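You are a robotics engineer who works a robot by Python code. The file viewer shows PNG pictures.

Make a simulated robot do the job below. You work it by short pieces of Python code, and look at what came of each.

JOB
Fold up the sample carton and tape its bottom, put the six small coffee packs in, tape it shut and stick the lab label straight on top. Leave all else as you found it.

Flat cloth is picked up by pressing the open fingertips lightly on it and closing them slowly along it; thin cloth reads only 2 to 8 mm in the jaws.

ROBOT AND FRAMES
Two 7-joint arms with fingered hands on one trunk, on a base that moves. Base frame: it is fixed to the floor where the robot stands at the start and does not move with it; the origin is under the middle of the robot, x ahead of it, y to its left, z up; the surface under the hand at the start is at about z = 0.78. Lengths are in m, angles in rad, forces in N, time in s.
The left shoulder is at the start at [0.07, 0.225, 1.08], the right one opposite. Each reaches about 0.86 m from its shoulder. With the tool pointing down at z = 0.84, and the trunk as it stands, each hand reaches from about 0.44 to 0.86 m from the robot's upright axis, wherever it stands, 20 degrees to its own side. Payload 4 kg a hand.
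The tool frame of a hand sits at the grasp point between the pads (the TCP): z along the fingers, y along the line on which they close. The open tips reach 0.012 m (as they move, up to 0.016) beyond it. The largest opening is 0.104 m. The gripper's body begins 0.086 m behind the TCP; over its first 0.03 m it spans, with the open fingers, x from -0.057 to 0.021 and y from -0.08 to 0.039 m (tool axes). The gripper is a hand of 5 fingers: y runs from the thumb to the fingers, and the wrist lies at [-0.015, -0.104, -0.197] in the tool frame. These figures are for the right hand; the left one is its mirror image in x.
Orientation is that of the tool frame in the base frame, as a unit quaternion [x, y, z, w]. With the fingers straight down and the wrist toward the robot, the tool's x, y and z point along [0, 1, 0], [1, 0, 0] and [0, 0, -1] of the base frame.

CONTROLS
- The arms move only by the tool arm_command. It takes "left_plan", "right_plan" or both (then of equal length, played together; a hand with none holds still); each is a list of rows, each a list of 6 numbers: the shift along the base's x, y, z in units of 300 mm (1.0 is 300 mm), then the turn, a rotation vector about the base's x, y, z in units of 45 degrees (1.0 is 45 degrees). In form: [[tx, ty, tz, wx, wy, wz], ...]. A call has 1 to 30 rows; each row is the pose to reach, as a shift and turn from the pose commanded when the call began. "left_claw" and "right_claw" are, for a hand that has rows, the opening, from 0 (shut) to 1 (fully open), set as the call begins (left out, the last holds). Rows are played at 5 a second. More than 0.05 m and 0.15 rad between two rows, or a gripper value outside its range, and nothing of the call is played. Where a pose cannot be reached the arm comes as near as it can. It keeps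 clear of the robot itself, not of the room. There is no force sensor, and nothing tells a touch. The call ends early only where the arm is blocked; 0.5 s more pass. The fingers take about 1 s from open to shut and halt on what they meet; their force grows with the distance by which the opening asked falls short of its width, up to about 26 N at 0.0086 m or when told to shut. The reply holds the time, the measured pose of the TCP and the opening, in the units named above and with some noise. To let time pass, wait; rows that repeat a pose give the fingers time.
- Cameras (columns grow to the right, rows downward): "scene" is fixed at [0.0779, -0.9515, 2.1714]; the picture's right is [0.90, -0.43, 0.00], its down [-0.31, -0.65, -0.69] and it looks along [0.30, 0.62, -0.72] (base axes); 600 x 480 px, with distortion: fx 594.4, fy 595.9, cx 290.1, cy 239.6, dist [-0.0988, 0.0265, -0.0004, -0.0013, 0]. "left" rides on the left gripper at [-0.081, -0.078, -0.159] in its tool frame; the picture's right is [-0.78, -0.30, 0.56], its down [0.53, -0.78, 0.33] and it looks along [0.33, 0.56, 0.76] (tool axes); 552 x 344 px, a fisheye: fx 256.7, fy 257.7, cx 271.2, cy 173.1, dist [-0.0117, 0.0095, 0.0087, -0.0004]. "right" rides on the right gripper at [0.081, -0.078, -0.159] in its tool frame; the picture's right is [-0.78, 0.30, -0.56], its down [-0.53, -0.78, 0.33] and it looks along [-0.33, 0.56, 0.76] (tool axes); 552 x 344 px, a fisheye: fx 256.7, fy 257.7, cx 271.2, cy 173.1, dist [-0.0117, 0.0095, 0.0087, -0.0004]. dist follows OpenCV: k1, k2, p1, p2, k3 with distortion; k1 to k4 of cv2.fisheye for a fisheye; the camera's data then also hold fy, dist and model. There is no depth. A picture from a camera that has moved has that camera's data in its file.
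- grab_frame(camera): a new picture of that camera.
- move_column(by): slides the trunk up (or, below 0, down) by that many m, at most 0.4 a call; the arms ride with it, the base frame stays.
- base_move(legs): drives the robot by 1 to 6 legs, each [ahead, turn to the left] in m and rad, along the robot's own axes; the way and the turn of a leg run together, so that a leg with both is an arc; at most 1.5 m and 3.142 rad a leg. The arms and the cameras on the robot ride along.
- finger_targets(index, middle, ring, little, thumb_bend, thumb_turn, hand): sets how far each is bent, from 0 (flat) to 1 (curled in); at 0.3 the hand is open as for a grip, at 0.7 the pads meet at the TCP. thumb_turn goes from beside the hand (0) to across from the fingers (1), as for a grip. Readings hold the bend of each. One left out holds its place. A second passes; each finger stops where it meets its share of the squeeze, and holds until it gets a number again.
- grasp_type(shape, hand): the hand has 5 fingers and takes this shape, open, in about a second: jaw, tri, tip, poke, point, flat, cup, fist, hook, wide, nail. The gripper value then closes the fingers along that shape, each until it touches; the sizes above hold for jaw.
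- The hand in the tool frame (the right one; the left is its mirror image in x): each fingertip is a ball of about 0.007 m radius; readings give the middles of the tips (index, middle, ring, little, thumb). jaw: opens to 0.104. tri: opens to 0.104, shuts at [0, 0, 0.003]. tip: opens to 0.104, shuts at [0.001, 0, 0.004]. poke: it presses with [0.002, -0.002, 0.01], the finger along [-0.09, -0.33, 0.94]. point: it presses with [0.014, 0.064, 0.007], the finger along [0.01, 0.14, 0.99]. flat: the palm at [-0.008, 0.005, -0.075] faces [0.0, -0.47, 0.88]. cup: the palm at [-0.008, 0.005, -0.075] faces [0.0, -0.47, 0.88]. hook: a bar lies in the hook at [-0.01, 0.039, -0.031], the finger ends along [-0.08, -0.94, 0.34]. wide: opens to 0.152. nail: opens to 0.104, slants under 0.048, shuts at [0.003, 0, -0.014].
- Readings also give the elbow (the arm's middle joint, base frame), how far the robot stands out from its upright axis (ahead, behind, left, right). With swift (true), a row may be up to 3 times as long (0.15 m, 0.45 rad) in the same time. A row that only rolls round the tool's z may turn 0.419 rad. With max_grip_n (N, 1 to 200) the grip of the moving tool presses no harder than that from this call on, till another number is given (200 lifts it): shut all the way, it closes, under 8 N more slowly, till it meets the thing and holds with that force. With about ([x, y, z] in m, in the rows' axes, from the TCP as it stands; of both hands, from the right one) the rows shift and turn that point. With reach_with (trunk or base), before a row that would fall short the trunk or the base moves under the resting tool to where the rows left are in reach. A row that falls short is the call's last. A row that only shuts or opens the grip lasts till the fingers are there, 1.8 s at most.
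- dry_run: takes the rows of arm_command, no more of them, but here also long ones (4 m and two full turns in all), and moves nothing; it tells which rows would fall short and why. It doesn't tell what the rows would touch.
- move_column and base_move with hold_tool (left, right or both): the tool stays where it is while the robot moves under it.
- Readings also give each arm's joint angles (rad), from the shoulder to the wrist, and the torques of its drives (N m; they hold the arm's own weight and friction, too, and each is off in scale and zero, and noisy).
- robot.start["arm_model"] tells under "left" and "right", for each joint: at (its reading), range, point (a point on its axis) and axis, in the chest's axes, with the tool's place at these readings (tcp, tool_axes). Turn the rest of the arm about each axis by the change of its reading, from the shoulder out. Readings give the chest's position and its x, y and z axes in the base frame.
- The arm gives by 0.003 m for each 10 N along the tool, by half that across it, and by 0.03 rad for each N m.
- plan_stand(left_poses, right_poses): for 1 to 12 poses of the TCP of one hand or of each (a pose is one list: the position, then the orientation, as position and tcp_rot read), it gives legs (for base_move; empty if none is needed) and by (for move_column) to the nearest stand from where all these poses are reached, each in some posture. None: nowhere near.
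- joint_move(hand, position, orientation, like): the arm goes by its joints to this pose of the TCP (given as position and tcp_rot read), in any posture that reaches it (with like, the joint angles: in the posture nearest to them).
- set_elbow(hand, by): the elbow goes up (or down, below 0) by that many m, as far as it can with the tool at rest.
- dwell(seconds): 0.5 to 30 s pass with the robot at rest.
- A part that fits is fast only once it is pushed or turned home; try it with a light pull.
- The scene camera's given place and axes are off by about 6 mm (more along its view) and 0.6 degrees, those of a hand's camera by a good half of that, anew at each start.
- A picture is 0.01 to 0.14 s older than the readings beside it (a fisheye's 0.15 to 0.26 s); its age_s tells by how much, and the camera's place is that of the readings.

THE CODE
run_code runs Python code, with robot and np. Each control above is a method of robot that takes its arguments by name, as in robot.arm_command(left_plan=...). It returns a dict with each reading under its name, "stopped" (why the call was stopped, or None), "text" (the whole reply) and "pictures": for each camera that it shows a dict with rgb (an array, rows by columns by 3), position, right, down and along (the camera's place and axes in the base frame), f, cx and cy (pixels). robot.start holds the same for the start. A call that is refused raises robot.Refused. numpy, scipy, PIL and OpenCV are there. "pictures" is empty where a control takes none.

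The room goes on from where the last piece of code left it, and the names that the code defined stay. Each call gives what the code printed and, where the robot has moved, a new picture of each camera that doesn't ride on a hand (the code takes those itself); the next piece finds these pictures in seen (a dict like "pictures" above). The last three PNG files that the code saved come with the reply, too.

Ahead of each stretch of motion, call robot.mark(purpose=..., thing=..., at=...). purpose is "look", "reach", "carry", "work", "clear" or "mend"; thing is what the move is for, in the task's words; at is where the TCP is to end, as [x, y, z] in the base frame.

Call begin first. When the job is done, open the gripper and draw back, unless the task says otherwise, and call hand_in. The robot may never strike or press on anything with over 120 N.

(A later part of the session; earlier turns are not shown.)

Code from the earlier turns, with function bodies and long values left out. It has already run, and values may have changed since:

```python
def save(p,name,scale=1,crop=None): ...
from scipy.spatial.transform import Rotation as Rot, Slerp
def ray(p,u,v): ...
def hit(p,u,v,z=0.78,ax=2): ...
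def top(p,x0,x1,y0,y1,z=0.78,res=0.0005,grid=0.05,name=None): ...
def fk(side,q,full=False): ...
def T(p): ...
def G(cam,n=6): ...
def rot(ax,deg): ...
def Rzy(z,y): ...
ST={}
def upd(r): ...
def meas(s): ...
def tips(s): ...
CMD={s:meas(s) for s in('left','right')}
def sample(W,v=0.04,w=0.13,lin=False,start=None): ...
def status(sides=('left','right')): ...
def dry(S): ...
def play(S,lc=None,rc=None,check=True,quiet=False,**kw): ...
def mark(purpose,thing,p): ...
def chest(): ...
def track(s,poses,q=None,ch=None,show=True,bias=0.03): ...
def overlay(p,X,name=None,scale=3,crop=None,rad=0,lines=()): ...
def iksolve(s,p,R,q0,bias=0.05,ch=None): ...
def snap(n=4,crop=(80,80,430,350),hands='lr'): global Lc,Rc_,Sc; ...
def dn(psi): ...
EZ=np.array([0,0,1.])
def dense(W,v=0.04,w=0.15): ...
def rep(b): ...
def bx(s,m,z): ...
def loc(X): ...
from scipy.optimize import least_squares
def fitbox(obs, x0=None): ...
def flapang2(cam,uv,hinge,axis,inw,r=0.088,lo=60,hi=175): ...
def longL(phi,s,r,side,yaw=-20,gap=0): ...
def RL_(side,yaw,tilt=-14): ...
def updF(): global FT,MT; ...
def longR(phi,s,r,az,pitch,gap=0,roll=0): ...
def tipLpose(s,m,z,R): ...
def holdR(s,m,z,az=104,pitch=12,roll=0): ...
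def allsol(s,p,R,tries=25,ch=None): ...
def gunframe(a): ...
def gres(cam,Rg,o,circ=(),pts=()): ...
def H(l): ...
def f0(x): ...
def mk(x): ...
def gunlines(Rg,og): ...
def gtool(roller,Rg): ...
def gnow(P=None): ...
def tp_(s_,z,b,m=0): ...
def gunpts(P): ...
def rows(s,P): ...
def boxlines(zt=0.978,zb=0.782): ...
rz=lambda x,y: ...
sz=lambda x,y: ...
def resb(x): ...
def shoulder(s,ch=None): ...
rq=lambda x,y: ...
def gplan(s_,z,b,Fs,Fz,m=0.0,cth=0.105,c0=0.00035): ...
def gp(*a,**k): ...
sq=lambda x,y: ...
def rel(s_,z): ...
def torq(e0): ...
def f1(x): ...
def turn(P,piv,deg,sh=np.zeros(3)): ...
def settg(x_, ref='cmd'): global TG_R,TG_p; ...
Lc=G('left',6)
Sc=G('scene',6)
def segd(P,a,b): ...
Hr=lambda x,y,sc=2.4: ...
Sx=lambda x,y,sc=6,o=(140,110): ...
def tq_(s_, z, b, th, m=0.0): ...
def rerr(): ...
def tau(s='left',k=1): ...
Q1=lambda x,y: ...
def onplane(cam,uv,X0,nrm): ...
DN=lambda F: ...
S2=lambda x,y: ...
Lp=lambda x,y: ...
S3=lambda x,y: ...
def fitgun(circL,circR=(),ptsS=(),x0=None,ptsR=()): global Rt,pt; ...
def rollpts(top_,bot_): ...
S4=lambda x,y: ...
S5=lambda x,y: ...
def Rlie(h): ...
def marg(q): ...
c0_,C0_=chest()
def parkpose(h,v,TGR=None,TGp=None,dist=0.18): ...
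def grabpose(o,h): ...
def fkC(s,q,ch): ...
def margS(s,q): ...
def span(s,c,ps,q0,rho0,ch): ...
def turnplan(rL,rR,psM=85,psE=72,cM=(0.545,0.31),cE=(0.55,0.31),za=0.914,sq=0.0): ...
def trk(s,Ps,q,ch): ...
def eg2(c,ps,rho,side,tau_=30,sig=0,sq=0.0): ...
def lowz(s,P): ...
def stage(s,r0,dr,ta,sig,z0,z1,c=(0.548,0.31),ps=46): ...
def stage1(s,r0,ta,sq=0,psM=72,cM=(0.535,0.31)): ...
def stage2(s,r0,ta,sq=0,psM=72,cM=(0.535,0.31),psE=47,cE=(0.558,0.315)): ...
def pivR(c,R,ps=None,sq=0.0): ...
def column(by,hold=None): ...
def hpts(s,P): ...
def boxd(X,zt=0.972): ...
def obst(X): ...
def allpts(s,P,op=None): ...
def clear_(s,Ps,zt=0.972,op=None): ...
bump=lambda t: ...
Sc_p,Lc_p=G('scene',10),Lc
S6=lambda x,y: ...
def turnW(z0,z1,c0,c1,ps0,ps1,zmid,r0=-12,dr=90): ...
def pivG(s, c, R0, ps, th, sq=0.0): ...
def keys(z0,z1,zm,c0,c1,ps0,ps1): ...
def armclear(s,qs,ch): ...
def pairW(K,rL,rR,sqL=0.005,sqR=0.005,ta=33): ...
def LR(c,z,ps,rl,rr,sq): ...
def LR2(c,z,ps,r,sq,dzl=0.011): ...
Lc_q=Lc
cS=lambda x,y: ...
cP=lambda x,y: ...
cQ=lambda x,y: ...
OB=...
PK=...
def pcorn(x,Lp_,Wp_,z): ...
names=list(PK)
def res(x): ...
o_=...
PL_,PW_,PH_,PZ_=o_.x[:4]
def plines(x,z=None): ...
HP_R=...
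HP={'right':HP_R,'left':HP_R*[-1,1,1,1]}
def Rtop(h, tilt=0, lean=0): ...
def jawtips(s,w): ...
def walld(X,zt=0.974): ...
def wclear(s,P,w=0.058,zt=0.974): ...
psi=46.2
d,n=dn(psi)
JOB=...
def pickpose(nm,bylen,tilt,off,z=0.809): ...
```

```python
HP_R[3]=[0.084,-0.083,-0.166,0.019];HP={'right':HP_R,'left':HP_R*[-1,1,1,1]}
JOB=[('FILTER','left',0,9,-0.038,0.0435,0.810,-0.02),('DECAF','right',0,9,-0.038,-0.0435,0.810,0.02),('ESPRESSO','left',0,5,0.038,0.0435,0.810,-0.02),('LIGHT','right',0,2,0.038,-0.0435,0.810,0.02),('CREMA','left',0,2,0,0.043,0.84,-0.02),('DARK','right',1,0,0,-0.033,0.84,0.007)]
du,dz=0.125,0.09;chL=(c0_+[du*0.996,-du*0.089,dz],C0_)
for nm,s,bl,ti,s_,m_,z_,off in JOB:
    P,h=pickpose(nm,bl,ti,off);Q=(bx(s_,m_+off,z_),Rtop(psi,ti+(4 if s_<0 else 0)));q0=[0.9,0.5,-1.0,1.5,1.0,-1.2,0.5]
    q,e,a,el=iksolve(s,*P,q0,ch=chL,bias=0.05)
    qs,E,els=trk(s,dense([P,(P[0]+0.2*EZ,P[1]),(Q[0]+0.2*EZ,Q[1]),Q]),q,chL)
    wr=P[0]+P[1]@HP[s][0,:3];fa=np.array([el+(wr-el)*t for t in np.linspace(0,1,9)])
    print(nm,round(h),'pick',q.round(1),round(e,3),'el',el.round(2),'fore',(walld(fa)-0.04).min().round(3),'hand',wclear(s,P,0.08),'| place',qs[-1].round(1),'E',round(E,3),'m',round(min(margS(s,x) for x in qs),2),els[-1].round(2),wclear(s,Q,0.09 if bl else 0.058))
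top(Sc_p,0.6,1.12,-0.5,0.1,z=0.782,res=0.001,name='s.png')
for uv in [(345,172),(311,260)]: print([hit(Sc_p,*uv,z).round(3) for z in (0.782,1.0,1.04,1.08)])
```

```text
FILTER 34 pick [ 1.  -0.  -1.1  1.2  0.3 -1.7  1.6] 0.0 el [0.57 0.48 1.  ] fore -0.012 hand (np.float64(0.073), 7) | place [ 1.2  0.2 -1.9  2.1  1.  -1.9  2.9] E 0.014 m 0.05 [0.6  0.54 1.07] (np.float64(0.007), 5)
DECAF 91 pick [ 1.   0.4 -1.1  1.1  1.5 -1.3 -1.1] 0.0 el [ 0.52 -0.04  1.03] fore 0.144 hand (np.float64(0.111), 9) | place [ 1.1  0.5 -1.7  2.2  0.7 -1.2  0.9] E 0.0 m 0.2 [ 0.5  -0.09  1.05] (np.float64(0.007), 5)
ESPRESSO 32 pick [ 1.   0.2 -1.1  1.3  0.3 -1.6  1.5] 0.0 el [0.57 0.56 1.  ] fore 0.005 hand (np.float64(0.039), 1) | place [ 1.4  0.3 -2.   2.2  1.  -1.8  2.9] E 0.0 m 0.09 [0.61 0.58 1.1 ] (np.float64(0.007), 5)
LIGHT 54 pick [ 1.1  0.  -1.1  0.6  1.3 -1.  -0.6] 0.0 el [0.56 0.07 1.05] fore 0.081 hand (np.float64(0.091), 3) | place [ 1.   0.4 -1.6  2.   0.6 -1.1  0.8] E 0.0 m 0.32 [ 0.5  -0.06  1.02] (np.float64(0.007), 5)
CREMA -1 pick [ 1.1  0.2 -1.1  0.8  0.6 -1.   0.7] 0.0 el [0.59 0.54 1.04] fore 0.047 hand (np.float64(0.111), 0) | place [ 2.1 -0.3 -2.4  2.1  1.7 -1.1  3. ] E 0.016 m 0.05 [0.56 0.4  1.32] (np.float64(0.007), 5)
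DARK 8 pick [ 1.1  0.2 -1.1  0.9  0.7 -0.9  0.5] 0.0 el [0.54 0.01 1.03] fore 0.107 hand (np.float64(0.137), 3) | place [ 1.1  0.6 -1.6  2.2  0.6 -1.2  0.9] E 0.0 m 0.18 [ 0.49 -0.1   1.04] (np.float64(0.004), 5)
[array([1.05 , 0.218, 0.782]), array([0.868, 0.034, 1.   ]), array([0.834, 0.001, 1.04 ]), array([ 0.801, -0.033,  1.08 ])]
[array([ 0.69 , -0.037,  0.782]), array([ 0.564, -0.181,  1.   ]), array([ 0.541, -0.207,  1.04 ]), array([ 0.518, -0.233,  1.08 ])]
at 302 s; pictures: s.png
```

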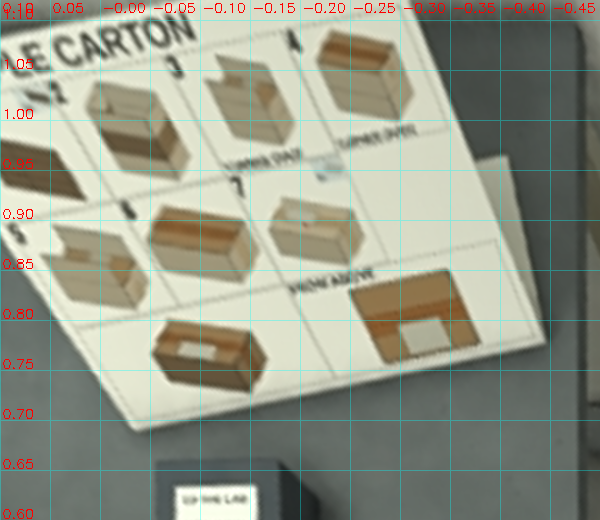

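```python
JOB=[('FILTER',0,12,-8,-0.038,0.0435,0.812,0.004),('DECAF',0,10,0,-0.038,-0.0435,0.812,0.02),('ESPRESSO',0,10,-8,0.038,0.0435,0.812,0.004),('LIGHT',0,4,0,0.038,-0.0435,0.812,0.02),('CREMA',0,-2,-5,0,0.043,0.842,0.004),('DARK',1,0,0,0,-0.033,0.842,0.007)]
def pickpose(nm,bylen,tilt,lean,off,z=0.809):
    x=PK[nm];h=x[2]+(0 if bylen else 90);h=(h+60)%180-60;y,xx=dn(h);return (np.array([x[0],x[1],z])+off*xx,Rtop(h,tilt,lean)),h
def basepose():
    x,y,h=ST['robot x, y, heading'];return T([x,y,0]),h-np.radians(11.5)
def arcT(a,th):
    p,h=basepose();dl=np.array([a*np.sin(th)/th,a*(1-np.cos(th))/th,0]) if abs(th)>1e-6 else np.array([a,0,0]);Rm=rot(EZ,np.degrees(th));p2=p+rot(EZ,np.degrees(h))@dl
    return Rm,p2-Rm@p
AH,TH_,DZ2=0.12,0.17,0.05
Rm,tm=arcT(AH,TH_);c_,C_=chest();chL=(Rm@c_+tm+DZ2*EZ,Rm@C_);print(basepose(),chL[0])
s='right'
for nm,bl,ti,le,s_,m_,z_,off in JOB:
    P,h=pickpose(nm,bl,ti,le,off);Q=(bx(s_,m_+off,z_),Rtop(psi,ti+(2 if s_<0 else 0),le));q0=[0.9,0.5,-1.0,1.5,1.0,-1.2,0.5]
    q,e,a,el=iksolve(s,*P,q0,ch=chL,bias=0.05)
    qs,E,els=trk(s,dense([P,(P[0]+0.2*EZ,P[1]),(Q[0]+0.2*EZ,Q[1]),Q]),q,chL)
    wr=P[0]+P[1]@HP[s][0,:3];fa=np.array([el+(wr-el)*t for t in np.linspace(0,1,9)])
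    print(nm,round(h),'pick',q.round(1),round(e,3),'el',el.round(2),'fore',(walld(fa)-0.04).min().round(3),'hand',wclear(s,P,0.08),'| place',qs[-1].round(1),'E',round(E,3),'m',round(min(margS(s,x) for x in qs),2),els[-1].round(2),wclear(s,Q,0.09 if bl else 0.058))
```

```text
(array([0.077 , 0.3252, 0.    ]), np.float64(-0.0957128639793479)) [0.2008 0.3232 1.1702]
FILTER 34 pick [ 0.9  0.5 -1.   1.5  1.  -1.2  0.3] 0.0 el [ 0.54 -0.03  1.  ] fore 0.104 hand (np.float64(0.03), 3) | place [ 1.1  0.6 -1.7  2.3  0.7 -1.2  1.1] E 0.003 m 0.05 [ 0.55 -0.05  1.04] (np.float64(0.012), 3)
DECAF 91 pick [ 1.   0.7 -1.   1.3  1.5 -1.3 -1. ] 0.0 el [ 0.53 -0.06  1.03] fore 0.156 hand (np.float64(0.111), 9) | place [ 1.1  0.8 -1.6  2.3  0.7 -1.3  0.9] E 0.003 m 0.06 [ 0.53 -0.09  1.05] (np.float64(0.007), 5)
ESPRESSO 32 pick [ 1.   0.2 -1.1  1.1  0.9 -1.1  0.3] 0.0 el [0.58 0.08 1.01] fore 0.06 hand (np.float64(0.051), 3) | place [ 1.1  0.5 -1.6  2.1  0.7 -1.2  1. ] E 0.0 m 0.24 [ 0.57 -0.01  1.03] (np.float64(0.009), 3)
LIGHT 54 pick [ 1.1  0.3 -1.   1.   1.2 -1.  -0.4] 0.0 el [0.58 0.03 1.03] fore 0.104 hand (np.float64(0.09), 3) | place [ 1.   0.6 -1.5  2.2  0.6 -1.2  0.9] E 0.0 m 0.2 [ 0.54 -0.06  1.02] (np.float64(0.007), 5)
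CREMA -1 pick [ 1.1 -0.1 -1.1  0.6  0.5 -0.9  0.9] 0.0 el [0.59 0.17 1.04] fore 0.033 hand (np.float64(0.094), 0) | place [ 1.   0.6 -1.6  2.4  0.4 -1.3  1.2] E 0.022 m 0.09 [ 0.54 -0.05  1.02] (np.float64(0.014), 1)
DARK 8 pick [ 1.   0.5 -1.   1.2  0.7 -1.   0.6] 0.0 el [ 0.55 -0.02  1.01] fore 0.127 hand (np.float64(0.137), 3) | place [ 1.   0.8 -1.5  2.4  0.5 -1.2  0.9] E 0.006 m 0.06 [ 0.52 -0.1   1.04] (np.float64(0.004), 5)
at 302 s; pictures: none, as the robot has not moved
```

```python
def evalL(AH,TH_,DZ2,JOB,verbose=False):
    Rm,tm=arcT(AH,TH_);c_,C_=chest();ch=(Rm@c_+tm+DZ2*EZ,Rm@C_);out=[]
    for nm,bl,ti,le,s_,m_,z_,off in JOB:
        P,h=pickpose(nm,bl,ti,le,off);Q=(bx(s_,m_+off,z_),Rtop(psi,ti+(2 if s_<0 else 0),le));Hq=(bx(max(s_,0.02),m_+off,1.012),Q[1])
        q,e,a,el=iksolve('right',*P,[0.9,0.5,-1.0,1.5,1.0,-1.2,0.5],ch=ch,bias=0.05)
        qs,E,els=trk('right',dense([P,(P[0]+0.18*EZ,P[1]),Hq,Q]),q,ch)
        wr=P[0]+P[1]@HP_R[0,:3];fa=np.array([el+(wr-el)*t for t in np.linspace(0,1,9)])
        out.append('%s q4 %.2f-%.2f E%.3f f%.3f'%(nm[:3],qs[:,3].min(),qs[:,3].max(),max(E,e),(walld(fa)-0.04).min()))
    print(AH,TH_,DZ2,*out,sep=' | ')
bc=np.array([0.557,0.317,0])
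JOB[4]=('CREMA',0,-6,-8,0,0.043,0.842,0.004)
for a in [(0.10,0.12,0),(0.10,0.06,0),(0.115,0.001,0),(0.085,0.17,0),(0.10,0.12,-0.04),(0.10,0.12,0.04)]: evalL(*a,JOB)
```

```text
0.1 | 0.12 | 0 | FIL q4 1.39-2.31 E0.000 f0.089 | DEC q4 1.23-2.29 E0.000 f0.140 | ESP q4 0.95-2.15 E0.000 f0.032 | LIG q4 0.80-2.19 E0.000 f0.074 | CRE q4 0.56-2.44 E0.000 f0.001 | DAR q4 1.04-2.33 E0.000 f0.108
0.1 | 0.06 | 0 | FIL q4 1.31-2.25 E0.000 f0.083 | DEC q4 1.15-2.24 E0.000 f0.135 | ESP q4 0.82-2.09 E0.000 f0.021 | LIG q4 0.65-2.13 E0.000 f0.061 | CRE q4 0.19-2.39 E0.000 f0.010 | DAR q4 0.94-2.28 E0.000 f0.100
0.115 | 0.001 | 0 | FIL q4 1.31-2.24 E0.000 f0.085 | DEC q4 1.16-2.23 E0.000 f0.137 | ESP q4 0.81-2.07 E0.000 f0.023 | LIG q4 0.65-2.12 E0.000 f0.064 | CRE q4 0.34-2.38 E0.004 f0.019 | DAR q4 0.94-2.27 E0.000 f0.103
0.085 | 0.17 | 0 | FIL q4 1.38-2.31 E0.000 f0.086 | DEC q4 1.21-2.29 E0.000 f0.136 | ESP q4 0.94-2.15 E0.000 f0.027 | LIG q4 0.78-2.19 E0.000 f0.068 | CRE q4 0.54-2.44 E0.000 f0.000 | DAR q4 1.02-2.33 E0.000 f0.104
0.1 | 0.12 | -0.04 | FIL q4 1.37-2.34 E0.000 f0.093 | DEC q4 1.21-2.33 E0.000 f0.141 | ESP q4 0.93-2.15 E0.000 f0.034 | LIG q4 0.79-2.19 E0.000 f0.077 | CRE q4 0.65-2.46 E0.000 f-0.011 | DAR q4 1.05-2.35 E0.000 f0.112
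0.1 | 0.12 | 0.04 | FIL q4 1.34-2.27 E0.000 f0.087 | DEC q4 1.18-2.26 E0.000 f0.139 | ESP q4 0.88-2.15 E0.000 f0.036 | LIG q4 0.72-2.19 E0.000 f0.075 | CRE q4 0.39-2.43 E0.000 f0.018 | DAR q4 0.97-2.32 E0.000 f0.105
at 302 s; pictures: none, as the robot has not moved
```

```python
AH=0.115;Rm,tm=arcT(AH,0);print(tm)
sh=np.array([-0.006,0.005,-0.0015]);pL,RL0=CMD['left'];pR,RR0=CMD['right']
bc=np.array([0.563,0.312,0])
Pf,h=pickpose('FILTER',0,12,-8,0.004);PreR=(Pf[0]+0.11*EZ-tm+[0.0,-0.05,0],Pf[1])
RmidR=Slerp([0,1],Rot.from_matrix([RR0,Pf[1]]))([0.35,0.7]).as_matrix()
WR=[(pR+sh,RR0),(pR+sh-0.022*d+0.004*EZ,RR0),(np.array([0.44,0.135,0.885]),RmidR[0]),(np.array([0.545,0.085,0.92]),RmidR[1]),PreR]
PreL=(np.array([0.64,0.60,0.95]),Rtop(-10,3));RmidL=Slerp([0,1],Rot.from_matrix([RL0,PreL[1]]))([0.35,0.7]).as_matrix()
WL=[(pL+sh,RL0),(pL+sh+0.022*d+0.004*EZ,RL0),(np.array([0.705,0.48,0.895]),RmidL[0]),(np.array([0.68,0.55,0.93]),RmidL[1]),PreL]
S=sample({'left':WL,'right':WR},[0.004,0.01,0.035,0.04,0.04],0.13);print(len(S['left']))
for s in S:
    print(s,[wclear(s,P,0.05 if s=='left' else 0.0)[0].item() for P in S[s]]);print(clear_(s,S[s])[:,:3].min(0).round(3));r=track(s,S[s],show=False);print(r[-1][0].round(2),max(x[1] for x in r))
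print(dry(S)[:200])
```

```text
[ 0.1145 -0.011   0.    ]
20
left [-0.009, -0.008, -0.004, 0.006, 0.015, 0.024, 0.034, 0.045, 0.055, 0.064, 0.072, 0.08, 0.086, 0.092, 0.098, 0.104, 0.11, 0.116, 0.122, 0.126]
[0.06  0.191 0.033]
[ 0.99  1.15 -0.76  1.95  1.13 -1.41  0.58] 4.007555723276202e-06
right [-0.006, -0.004, 0.0, 0.011, 0.019, 0.026, 0.029, 0.032, 0.034, 0.034, 0.03, 0.022, 0.013, 0.009, 0.03, 0.044, 0.051, 0.049, 0.04, 0.026]
[0.398 0.598 0.02 ]
[ 1.21  0.36 -0.96  1.41  1.18 -1.5   0.21] 0.01037493376547079
every row is in reach
left fingertips at the last pose, as now bent (base frame): [[0.539, 0.709, 0.944], [0.539, 0.726, 0.944], [0.538, 0.742, 0.947], [0.54, 0.758, 0.96], [0.471, 0.712, 0.949]]
righ
at 304 s; pictures: scene
```

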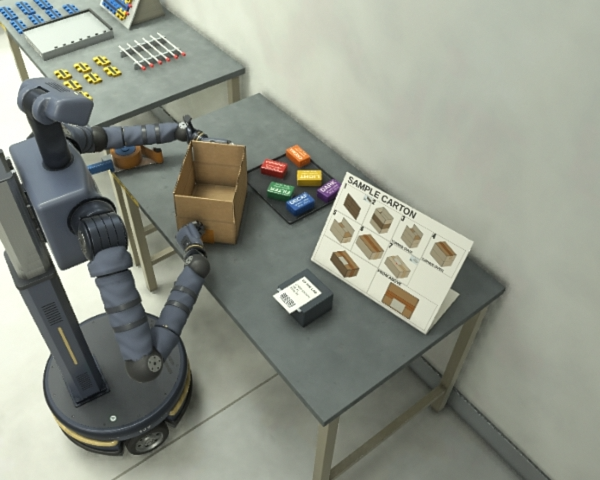

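```python
def basemove(legs,hold=None):
    c0,C0=chest();p0,h0=basepose();kw={} if hold is None else {'hold_tool':hold}
    r=upd(robot.base_move(legs=legs,**kw));p1,h1=basepose();Rm=rot(EZ,np.degrees(h1-h0))
    for s in('left','right'):
        if hold not in(s,'both'): CMD[s]=(p1+Rm@(CMD[s][0]-p0),Rm@CMD[s][1])
    print('base',(p1-p0).round(4),np.degrees(h1-h0).round(2),r['stopped']);status()
WR[2]=(np.array([0.435,0.115,0.885]),RmidR[0]);WR[3]=(np.array([0.545,0.062,0.925]),RmidR[1]);WR[4]=(PreR[0]+[0.005,-0.02,0],PreR[1])
S=sample({'left':WL,'right':WR},[0.004,0.01,0.035,0.04,0.04],0.13)
print([wclear('right',P,0.0)[0].item() for P in S['right']])
mark('clear','carton, upright',WR[-1][0])
play(S)
mark('reach','coffee pack FILTER',Pf[0])
basemove([[AH,0]])
snap(crop=(130,100,380,290))
```

```text
[-0.006, -0.005, -0.0, 0.009, 0.018, 0.026, 0.033, 0.041, 0.048, 0.052, 0.052, 0.045, 0.04, 0.028, 0.036, 0.052, 0.064, 0.07, 0.067, 0.057, 0.044]
left p [0.6374 0.5962 0.9492] err mm [-2.6 -3.8 -0.8] rot [-0.5  0.7  1. ] w 0.0561 q [ 1.26  1.22 -1.1   1.96  1.2  -1.3   0.66] elb [0.33 0.83 1.09]
right p [0.6698 0.2063 0.9191] err mm [-1.6  0.4  0.1] rot [-0.2 -0.1  0.1] w 0.0 q [ 1.12  0.32 -0.78  1.4   1.07 -1.61  0.12] elb [ 0.41 -0.03  1.  ]
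base [ 0.1187 -0.0091  0.    ] 0.11 None
left p [0.7519 0.5869 0.9477] err mm [-6.2 -5.1 -2.3] rot [-0.5  0.7  0.9] w 0.0561 q [ 1.26  1.22 -1.1   1.96  1.2  -1.3   0.66] elb [0.44 0.82 1.09]
right p [0.783  0.1955 0.9169] err mm [-7.3 -2.5 -2.1] rot [-0.2 -0.1 -0. ] w 0.0 q [ 1.12  0.32 -0.78  1.4   1.07 -1.61  0.12] elb [ 0.53 -0.03  0.99]
at 311 s; pictures: scene, l.png, r.png, s.png
```

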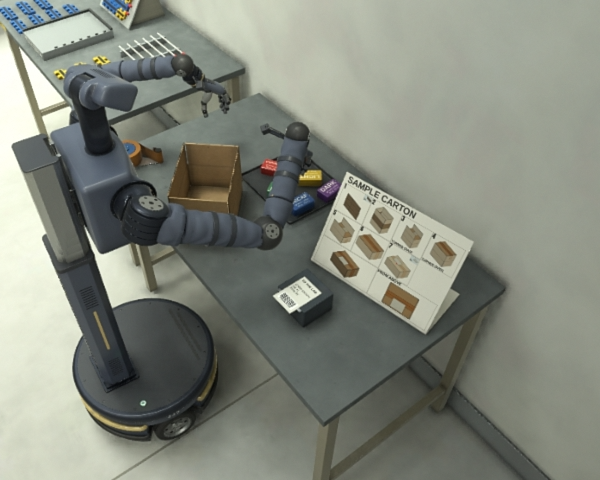

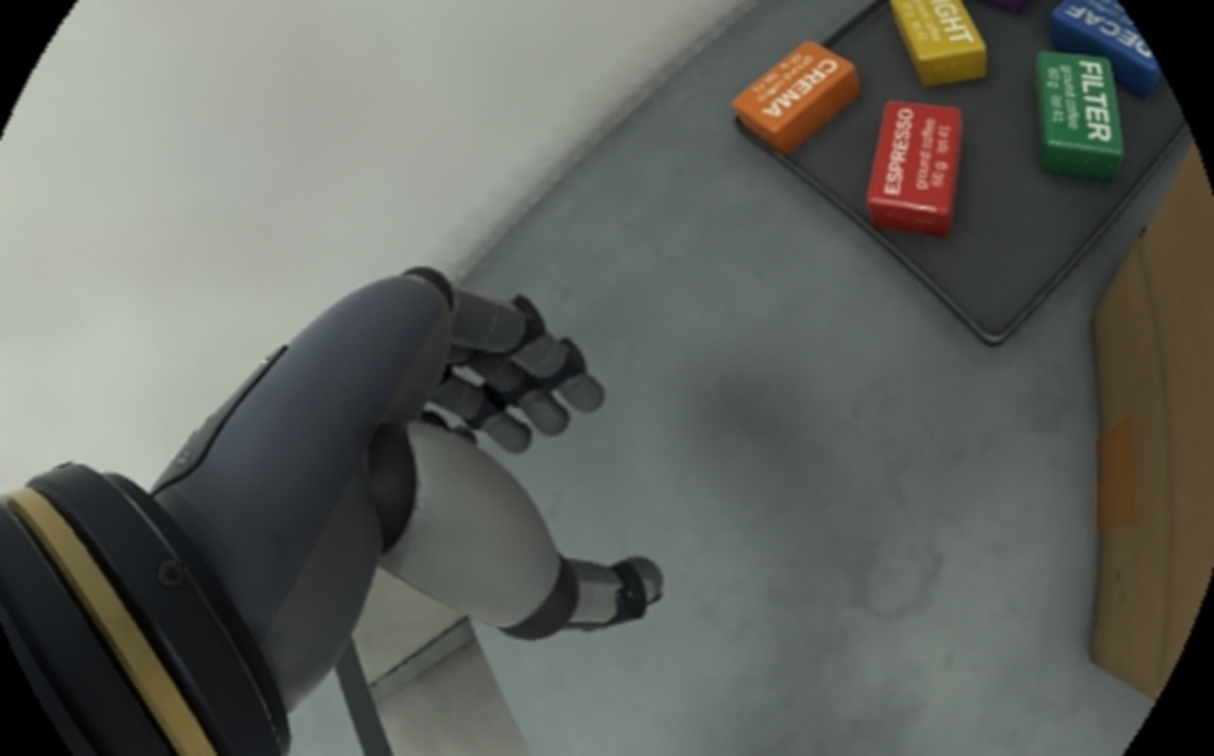

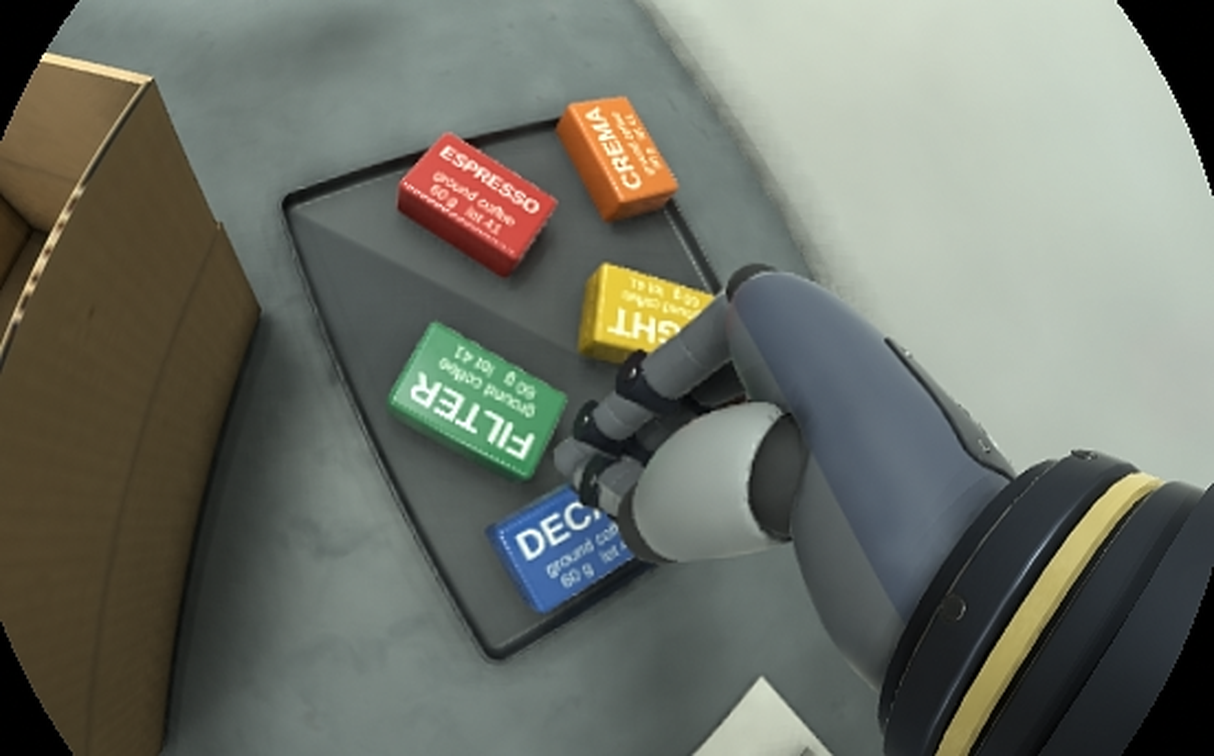

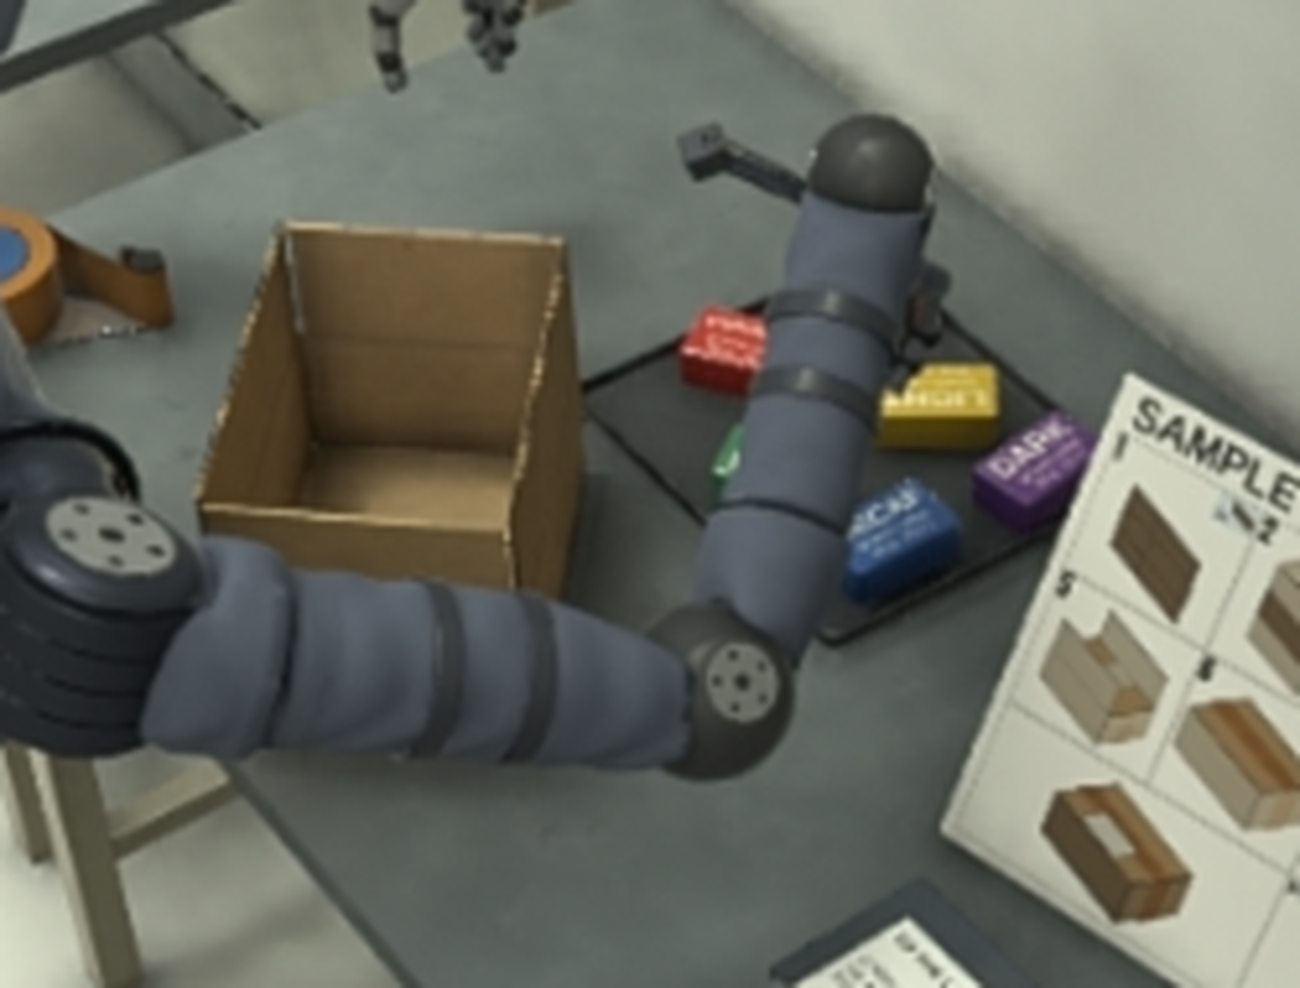

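```python
for s,e in(('left',[-0.0026,-0.0038,-0.0008]),('right',[-0.0016,0.0004,0.0001])): CMD[s]=(meas(s)[0]-e,CMD[s][1])
def basemove(legs,hold=None):
    p0,h0=basepose();kw={} if hold is None else {'hold_tool':hold};pre={s:meas(s) for s in CMD if s in('left','right')}
    r=upd(robot.base_move(legs=legs,**kw));p1,h1=basepose();Rm=rot(EZ,np.degrees(h1-h0))
    for s in('left','right'):
        if hold not in(s,'both'): CMD[s]=(meas(s)[0]+Rm@(CMD[s][0]-pre[s][0]),Rm@CMD[s][1])
    print('base',(p1-p0).round(4),np.degrees(h1-h0).round(2),r['stopped']);status()
Rc_=G('right',10);Lc=G('left',10)
PLN=sum([plines(PK[k]) for k in PK],[])
overlay(Rc_,[], 'r.png',6,(160,30,340,290),lines=PLN)
overlay(Lc,[], 'l.png',6,(320,0,540,120),lines=PLN)
bc=np.array([0.557,0.317,0]);overlay(Sc,[], 's.png',8,(160,130,260,240),lines=boxlines(0.972))
```

```text
at 314 s; pictures: r.png, l.png, s.png
```

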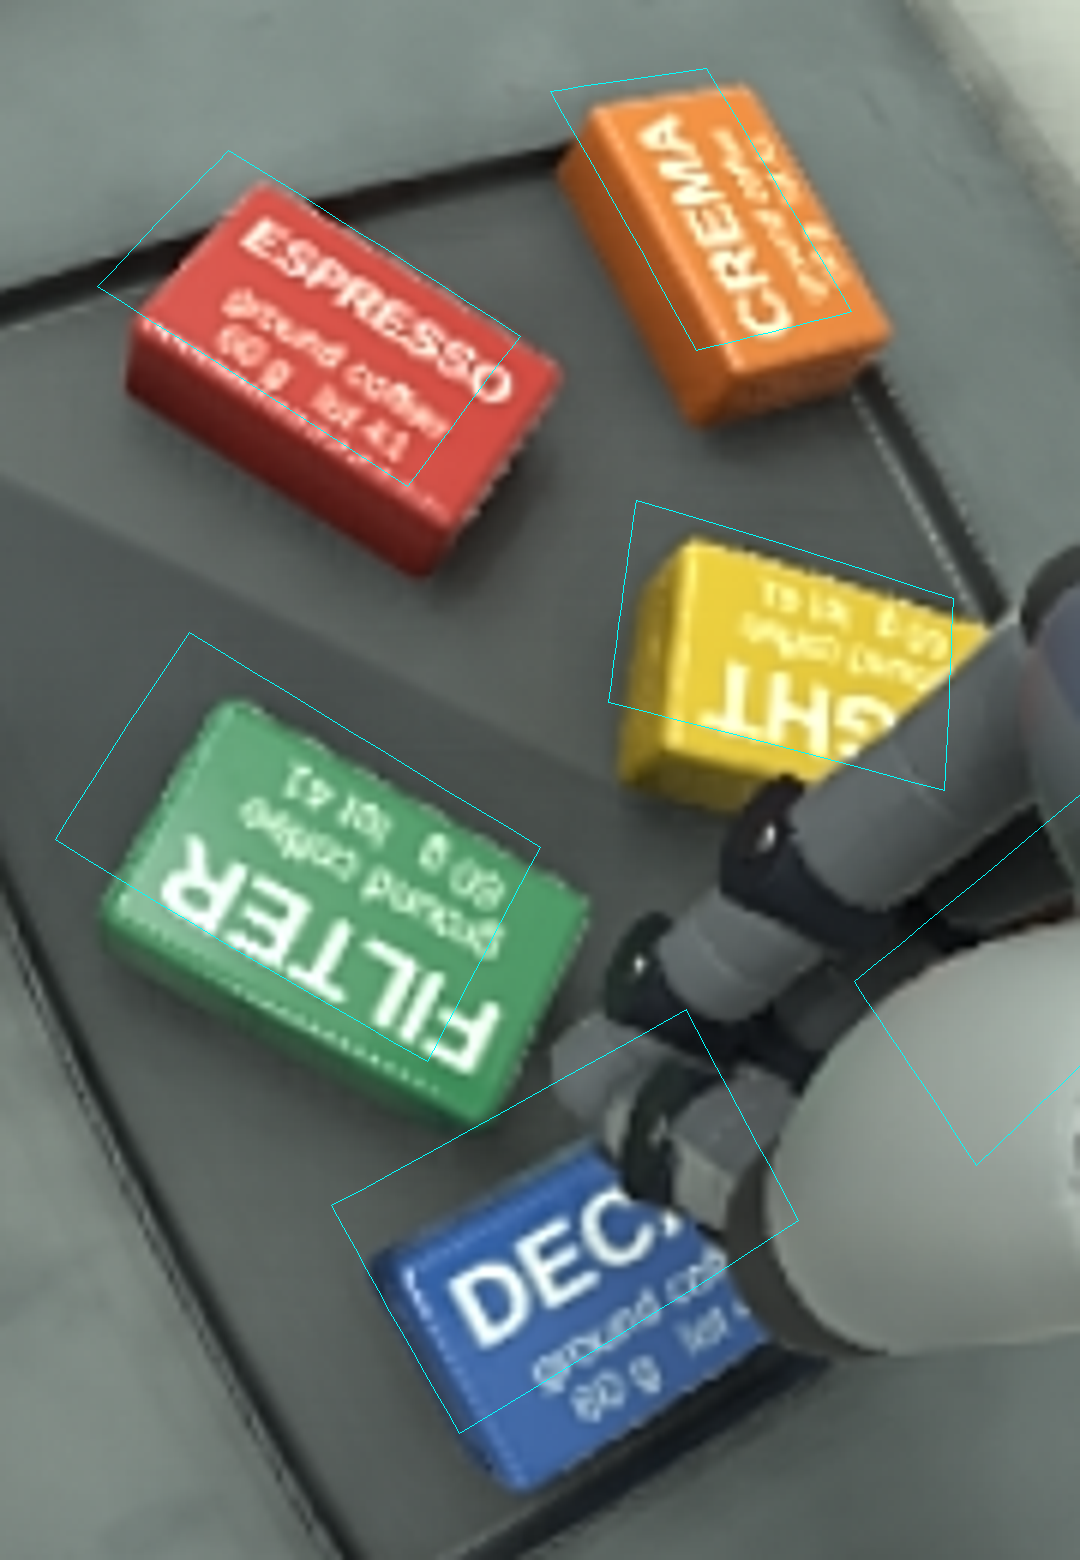

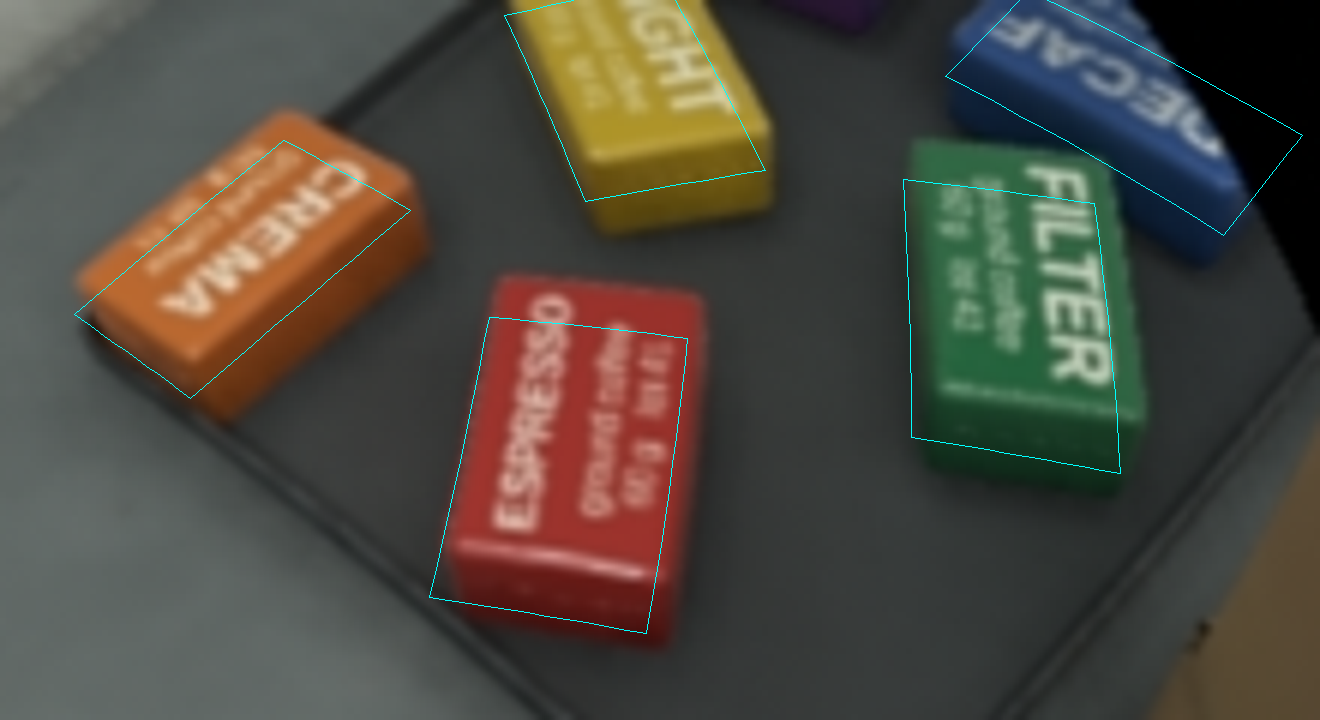

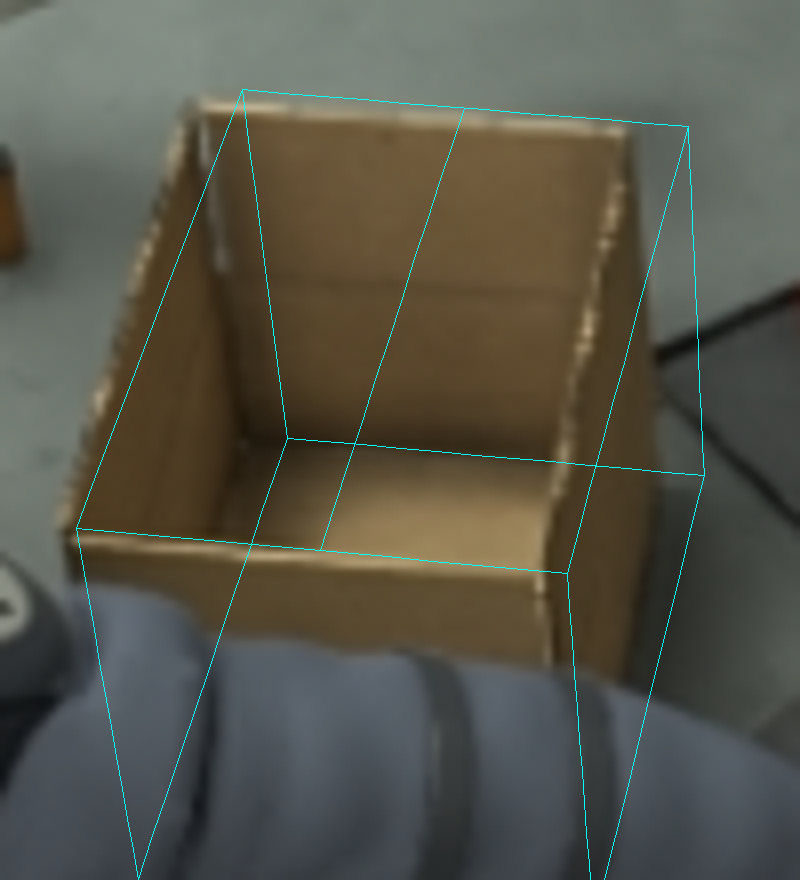

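```python
def fitpacks(OB,cams,free=True,dims=None):
    global PL_,PW_,PH_,PZ_
    names=list(OB)
    def res(x):
        Lp_,Wp_,zt=x[:3];r=[]
        for k,nm in enumerate(names):
            for cam,tp,uvs in OB[nm]:
                C,cv,w=cams[cam];o=C['position']-(np.array([x[3],x[4],0]) if cam=='S' else 0)
                X=pcorn(x[5+3*k:8+3*k],Lp_,Wp_,zt if tp else 0.788)
                for uv in uvs:
                    ry=ray(C,*cv(*uv));ry=ry/np.linalg.norm(ry);E=(X-o)-np.outer((X-o)@ry,ry);r+=list(w*E[np.argmin((E**2).sum(1))])
        return np.r_[r,(x[:5]-x0[:5])*(0.05 if free else 20)]
    x0=np.r_[PL_,PW_,PZ_+PH_,0.002,0.005,np.ravel([PK[k] for k in names])]
    o_=least_squares(res,x0,x_scale=np.r_[[1]*5,[1,1,1000]*len(names)]);print(o_.x[:5].round(4),'rms',o_.fun.std().round(5))
    for k,nm in enumerate(names): PK[nm]=o_.x[5+3*k:8+3*k];print(nm,PK[nm].round(4))
    if free: PL_,PW_=o_.x[:2];PZ_=0.788;PH_=o_.x[2]-PZ_
for k in PK: PK[k]=PK[k]+[0.003,-0.012,0]
cR=lambda x,y:Sx(x,y,6,(160,30));cL=lambda x,y:Sx(x,y,6,(320,0))
OB2={'FILTER':[('R',1,[(225,693),(592,905),(482,1125),(95,912)]),('L',1,[(912,140),(1108,160),(1147,425),(925,390)])],
'ESPRESSO':[('R',1,[(265,180),(565,372),(445,535),(130,322)]),('R',0,[(420,582),(122,388)]),('L',1,[(500,272),(708,292),(672,588),(445,545)])],
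'CREMA':[('R',1,[(588,105),(745,83),(893,335),(730,375)]),('R',0,[(697,430)]),('L',1,[(288,105),(418,175),(195,365),(72,280)])],
'LIGHT':[('R',1,[(688,536),(662,748)]),('L',1,[(592,163),(772,128)])],
'DECAF':[('R',1,[(385,1258),(520,1497)])],'DARK':[]}
for k in OB2: OB2[k]=OB2[k]+[o for o in OB[k] if o[0]=='S' and o[1]==1]
fitpacks(OB2,{'S':(Sc_p,cS,0.6),'R':(Rc_,cR,1),'L':(Lc,cL,0.7)})
S7=lambda x,y:Sx(x,y,8,(160,130))
xs=fitbox([(Sc,S7(186,100),(0.133,0.0925,0.972)),(Sc,S7(632,130),(0.133,-0.0925,0.972)),(Sc,S7(58,535),(-0.133,0.0925,0.972)),(Sc,S7(543,575),(-0.133,-0.0925,0.972))])
xh=fitbox([(Rc_,Lp(153,79),(0.133,-0.0925,0.972)),(Rc_,Lp(260,312),(0.133,-0.0925,0.782)),(Rc_,Lp(220,225),(0.133,-0.0925,0.882)),(Lc,Lp(1092,660),(0.133,0.0925,0.782)),(Lc,Lp(1095,315),(0.133,-0.0925,0.782))])
```

```text
[ 0.0842  0.0514  0.8189 -0.0005  0.0056] rms 0.00058
FILTER [  0.7863   0.2466 -54.881 ]
ESPRESSO [  0.8403   0.3591 -57.7687]
CREMA [ 0.953   0.3654 88.8315]
LIGHT [  0.9104   0.245  -36.504 ]
DECAF [0.8026 0.1592 1.1229]
DARK [0.9251 0.1514 7.1192]
fit [ 0.5432  0.3231 49.0367] res mm [0.3 3.3 4.5 1.5]
fit [ 0.5365  0.3173 47.6073] res mm [6.6 0.5 2.8 0.8 6.9]
at 314 s; pictures: none, as the robot has not moved
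```

```python
bc=np.array([0.540,0.3175,0]);psi=48.3;d,n=dn(psi)
Pf,h=pickpose('FILTER',0,12,-8,0.004,z=0.810)
W=[(Pf[0]+[0,-0.005,0.055],Pf[1]),(Pf[0]+0.02*EZ,Pf[1]),Pf]
S=sample({'right':W},[0.02,0.018,0.01],0.13);print([wclear('right',P,0.08)[0].item() for P in S['right']])
mark('reach','coffee pack FILTER',Pf[0])
play(S,rc=0.76)
def grip(s,val=0.0,k=3,**kw):
    r=upd(robot.arm_command(**{s+'_plan':[[0]*6]*k,s+'_claw':val},**kw));print(s,'w',ST[s+'_grip_width'],ST[s+'_bend'],r['stopped'])
grip('right',0.0,k=1,max_grip_n=10)
print(tips('right').round(4))
snap(crop=(130,100,380,290),hands='r')
```

```text
[0.131, 0.114, 0.099, 0.085, 0.071, 0.061, 0.056, 0.053]
right p [0.7808 0.2509 0.8111] err mm [-3.2  1.   1.1] rot [-0.2  0.2  0.1] w 0.0786 q [ 0.98  0.22 -0.88  1.31  0.94 -1.41  0.11] elb [0.51 0.   0.95]
right w 0.0482 [0.52, 0.52, 0.53, 0.56, 0.53, 1.0] None
[[0.8001 0.2735 0.8021]
 [0.8096 0.2605 0.7989]
 [0.8197 0.2467 0.8008]
 [0.8294 0.2336 0.8108]
 [0.7543 0.2308 0.8148]]
at 318 s; pictures: scene, r.png, s.png
```

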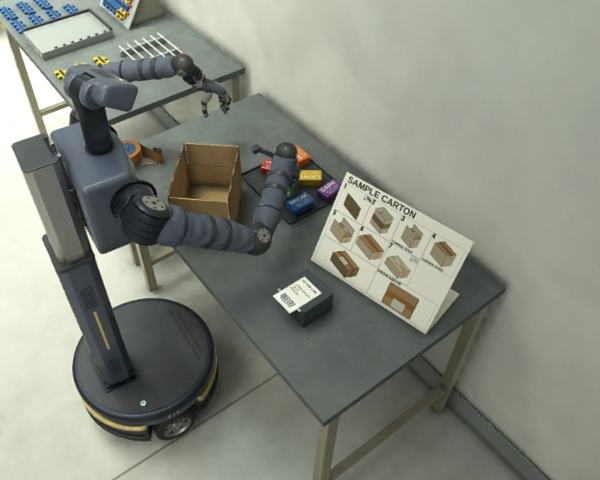

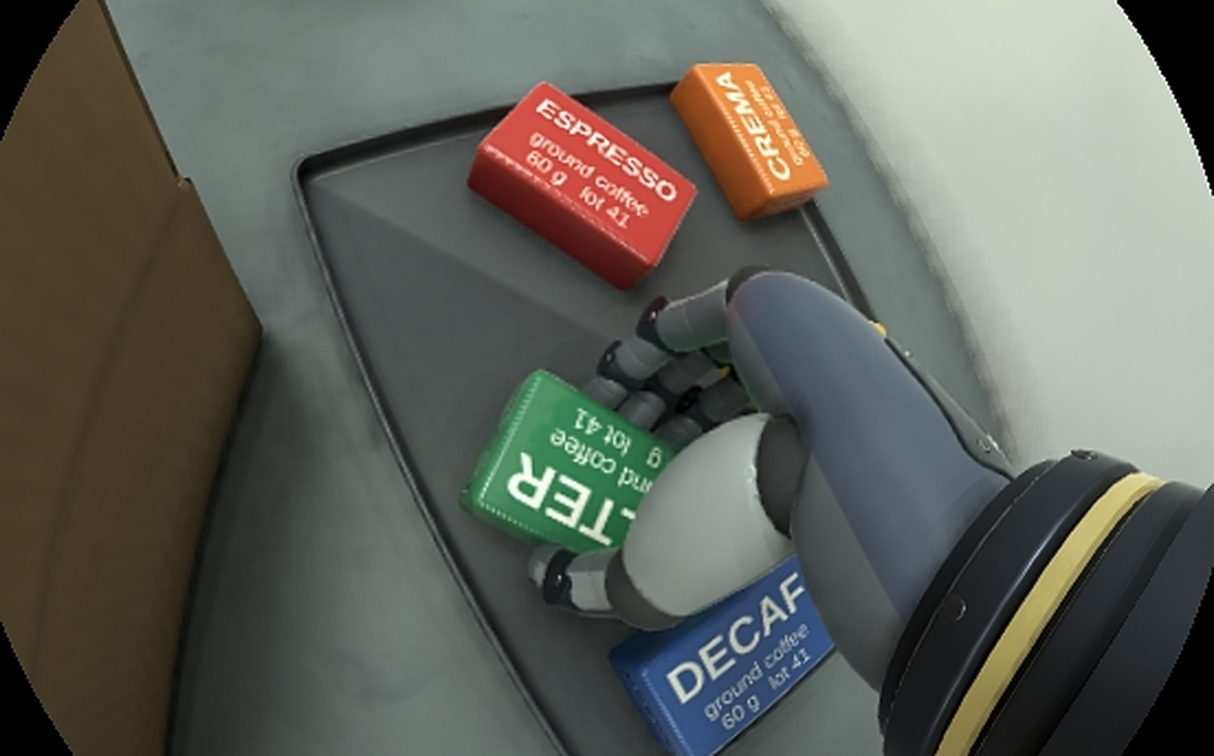

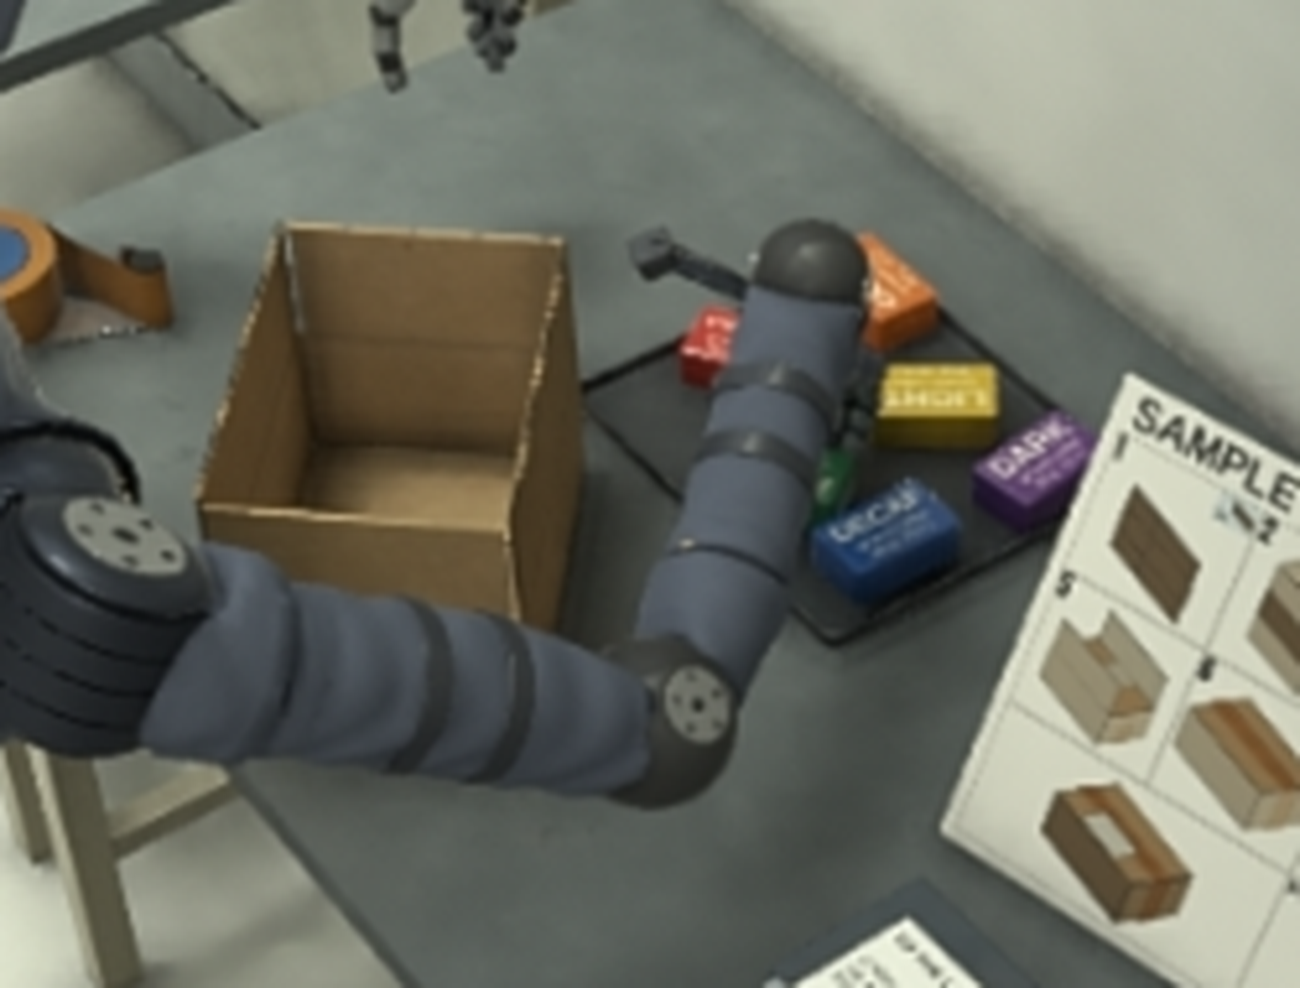

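```python
def foreclear(s='right',zt=0.974):
    c,C=chest();p,r,pts,ax=fk(s,ST[s+'_joint angles'],True);P=c+pts@C.T;X=np.array([P[3]+(P[5]-P[3])*t for t in np.linspace(0,1,15)]);return (walld(X,zt)-np.linspace(0.042,0.033,15)).min().round(3)
def carryW(P,Q,zh=1.018):
    Rs=Slerp([0,1],Rot.from_matrix([P[1],Q[1]]))([0.15,0.5]).as_matrix();dv=(Q[0]-P[0])*[1,1,0]
    return [(P[0]+0.04*EZ,P[1]),(np.r_[(P[0]+0.04*dv)[:2],0.95],Rs[0]),(np.r_[(P[0]+0.3*dv)[:2],zh+0.003],Rs[1]),(np.r_[Q[0][:2],zh],Q[1])]
Qh=(bx(0.015,0.035,1.018),Rtop(psi,13,-8))
S=sample({'right':carryW(Pf,Qh)},[0.02,0.04,0.045,0.045],0.13);print(len(S['right']),[wclear('right',P,0.05)[0].item() for P in S['right']])
mark('carry','coffee pack FILTER, into the carton',bx(-0.038,0.0475,0.812))
play(S);print(foreclear(),ST['right_grip_width'])
snap(crop=(130,80,330,270),hands='r')
overlay(Rc_,[], 'r.png',2.5,lines=boxlines(0.972))
```

```text
12 [0.059, 0.072, 0.094, 0.114, 0.109, 0.09, 0.064, 0.038, 0.026, 0.028, 0.048, 0.049]
right p [0.5199 0.3538 1.0196] err mm [-4.   1.8  1.6] rot [-0.3 -0.  -0. ] w 0.0466 q [ 1.48  0.21 -1.12  2.1   1.46 -1.64  0.93] elb [0.56 0.   1.11]
0.144 0.0466
at 322 s; pictures: scene, s.png, r.png
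```

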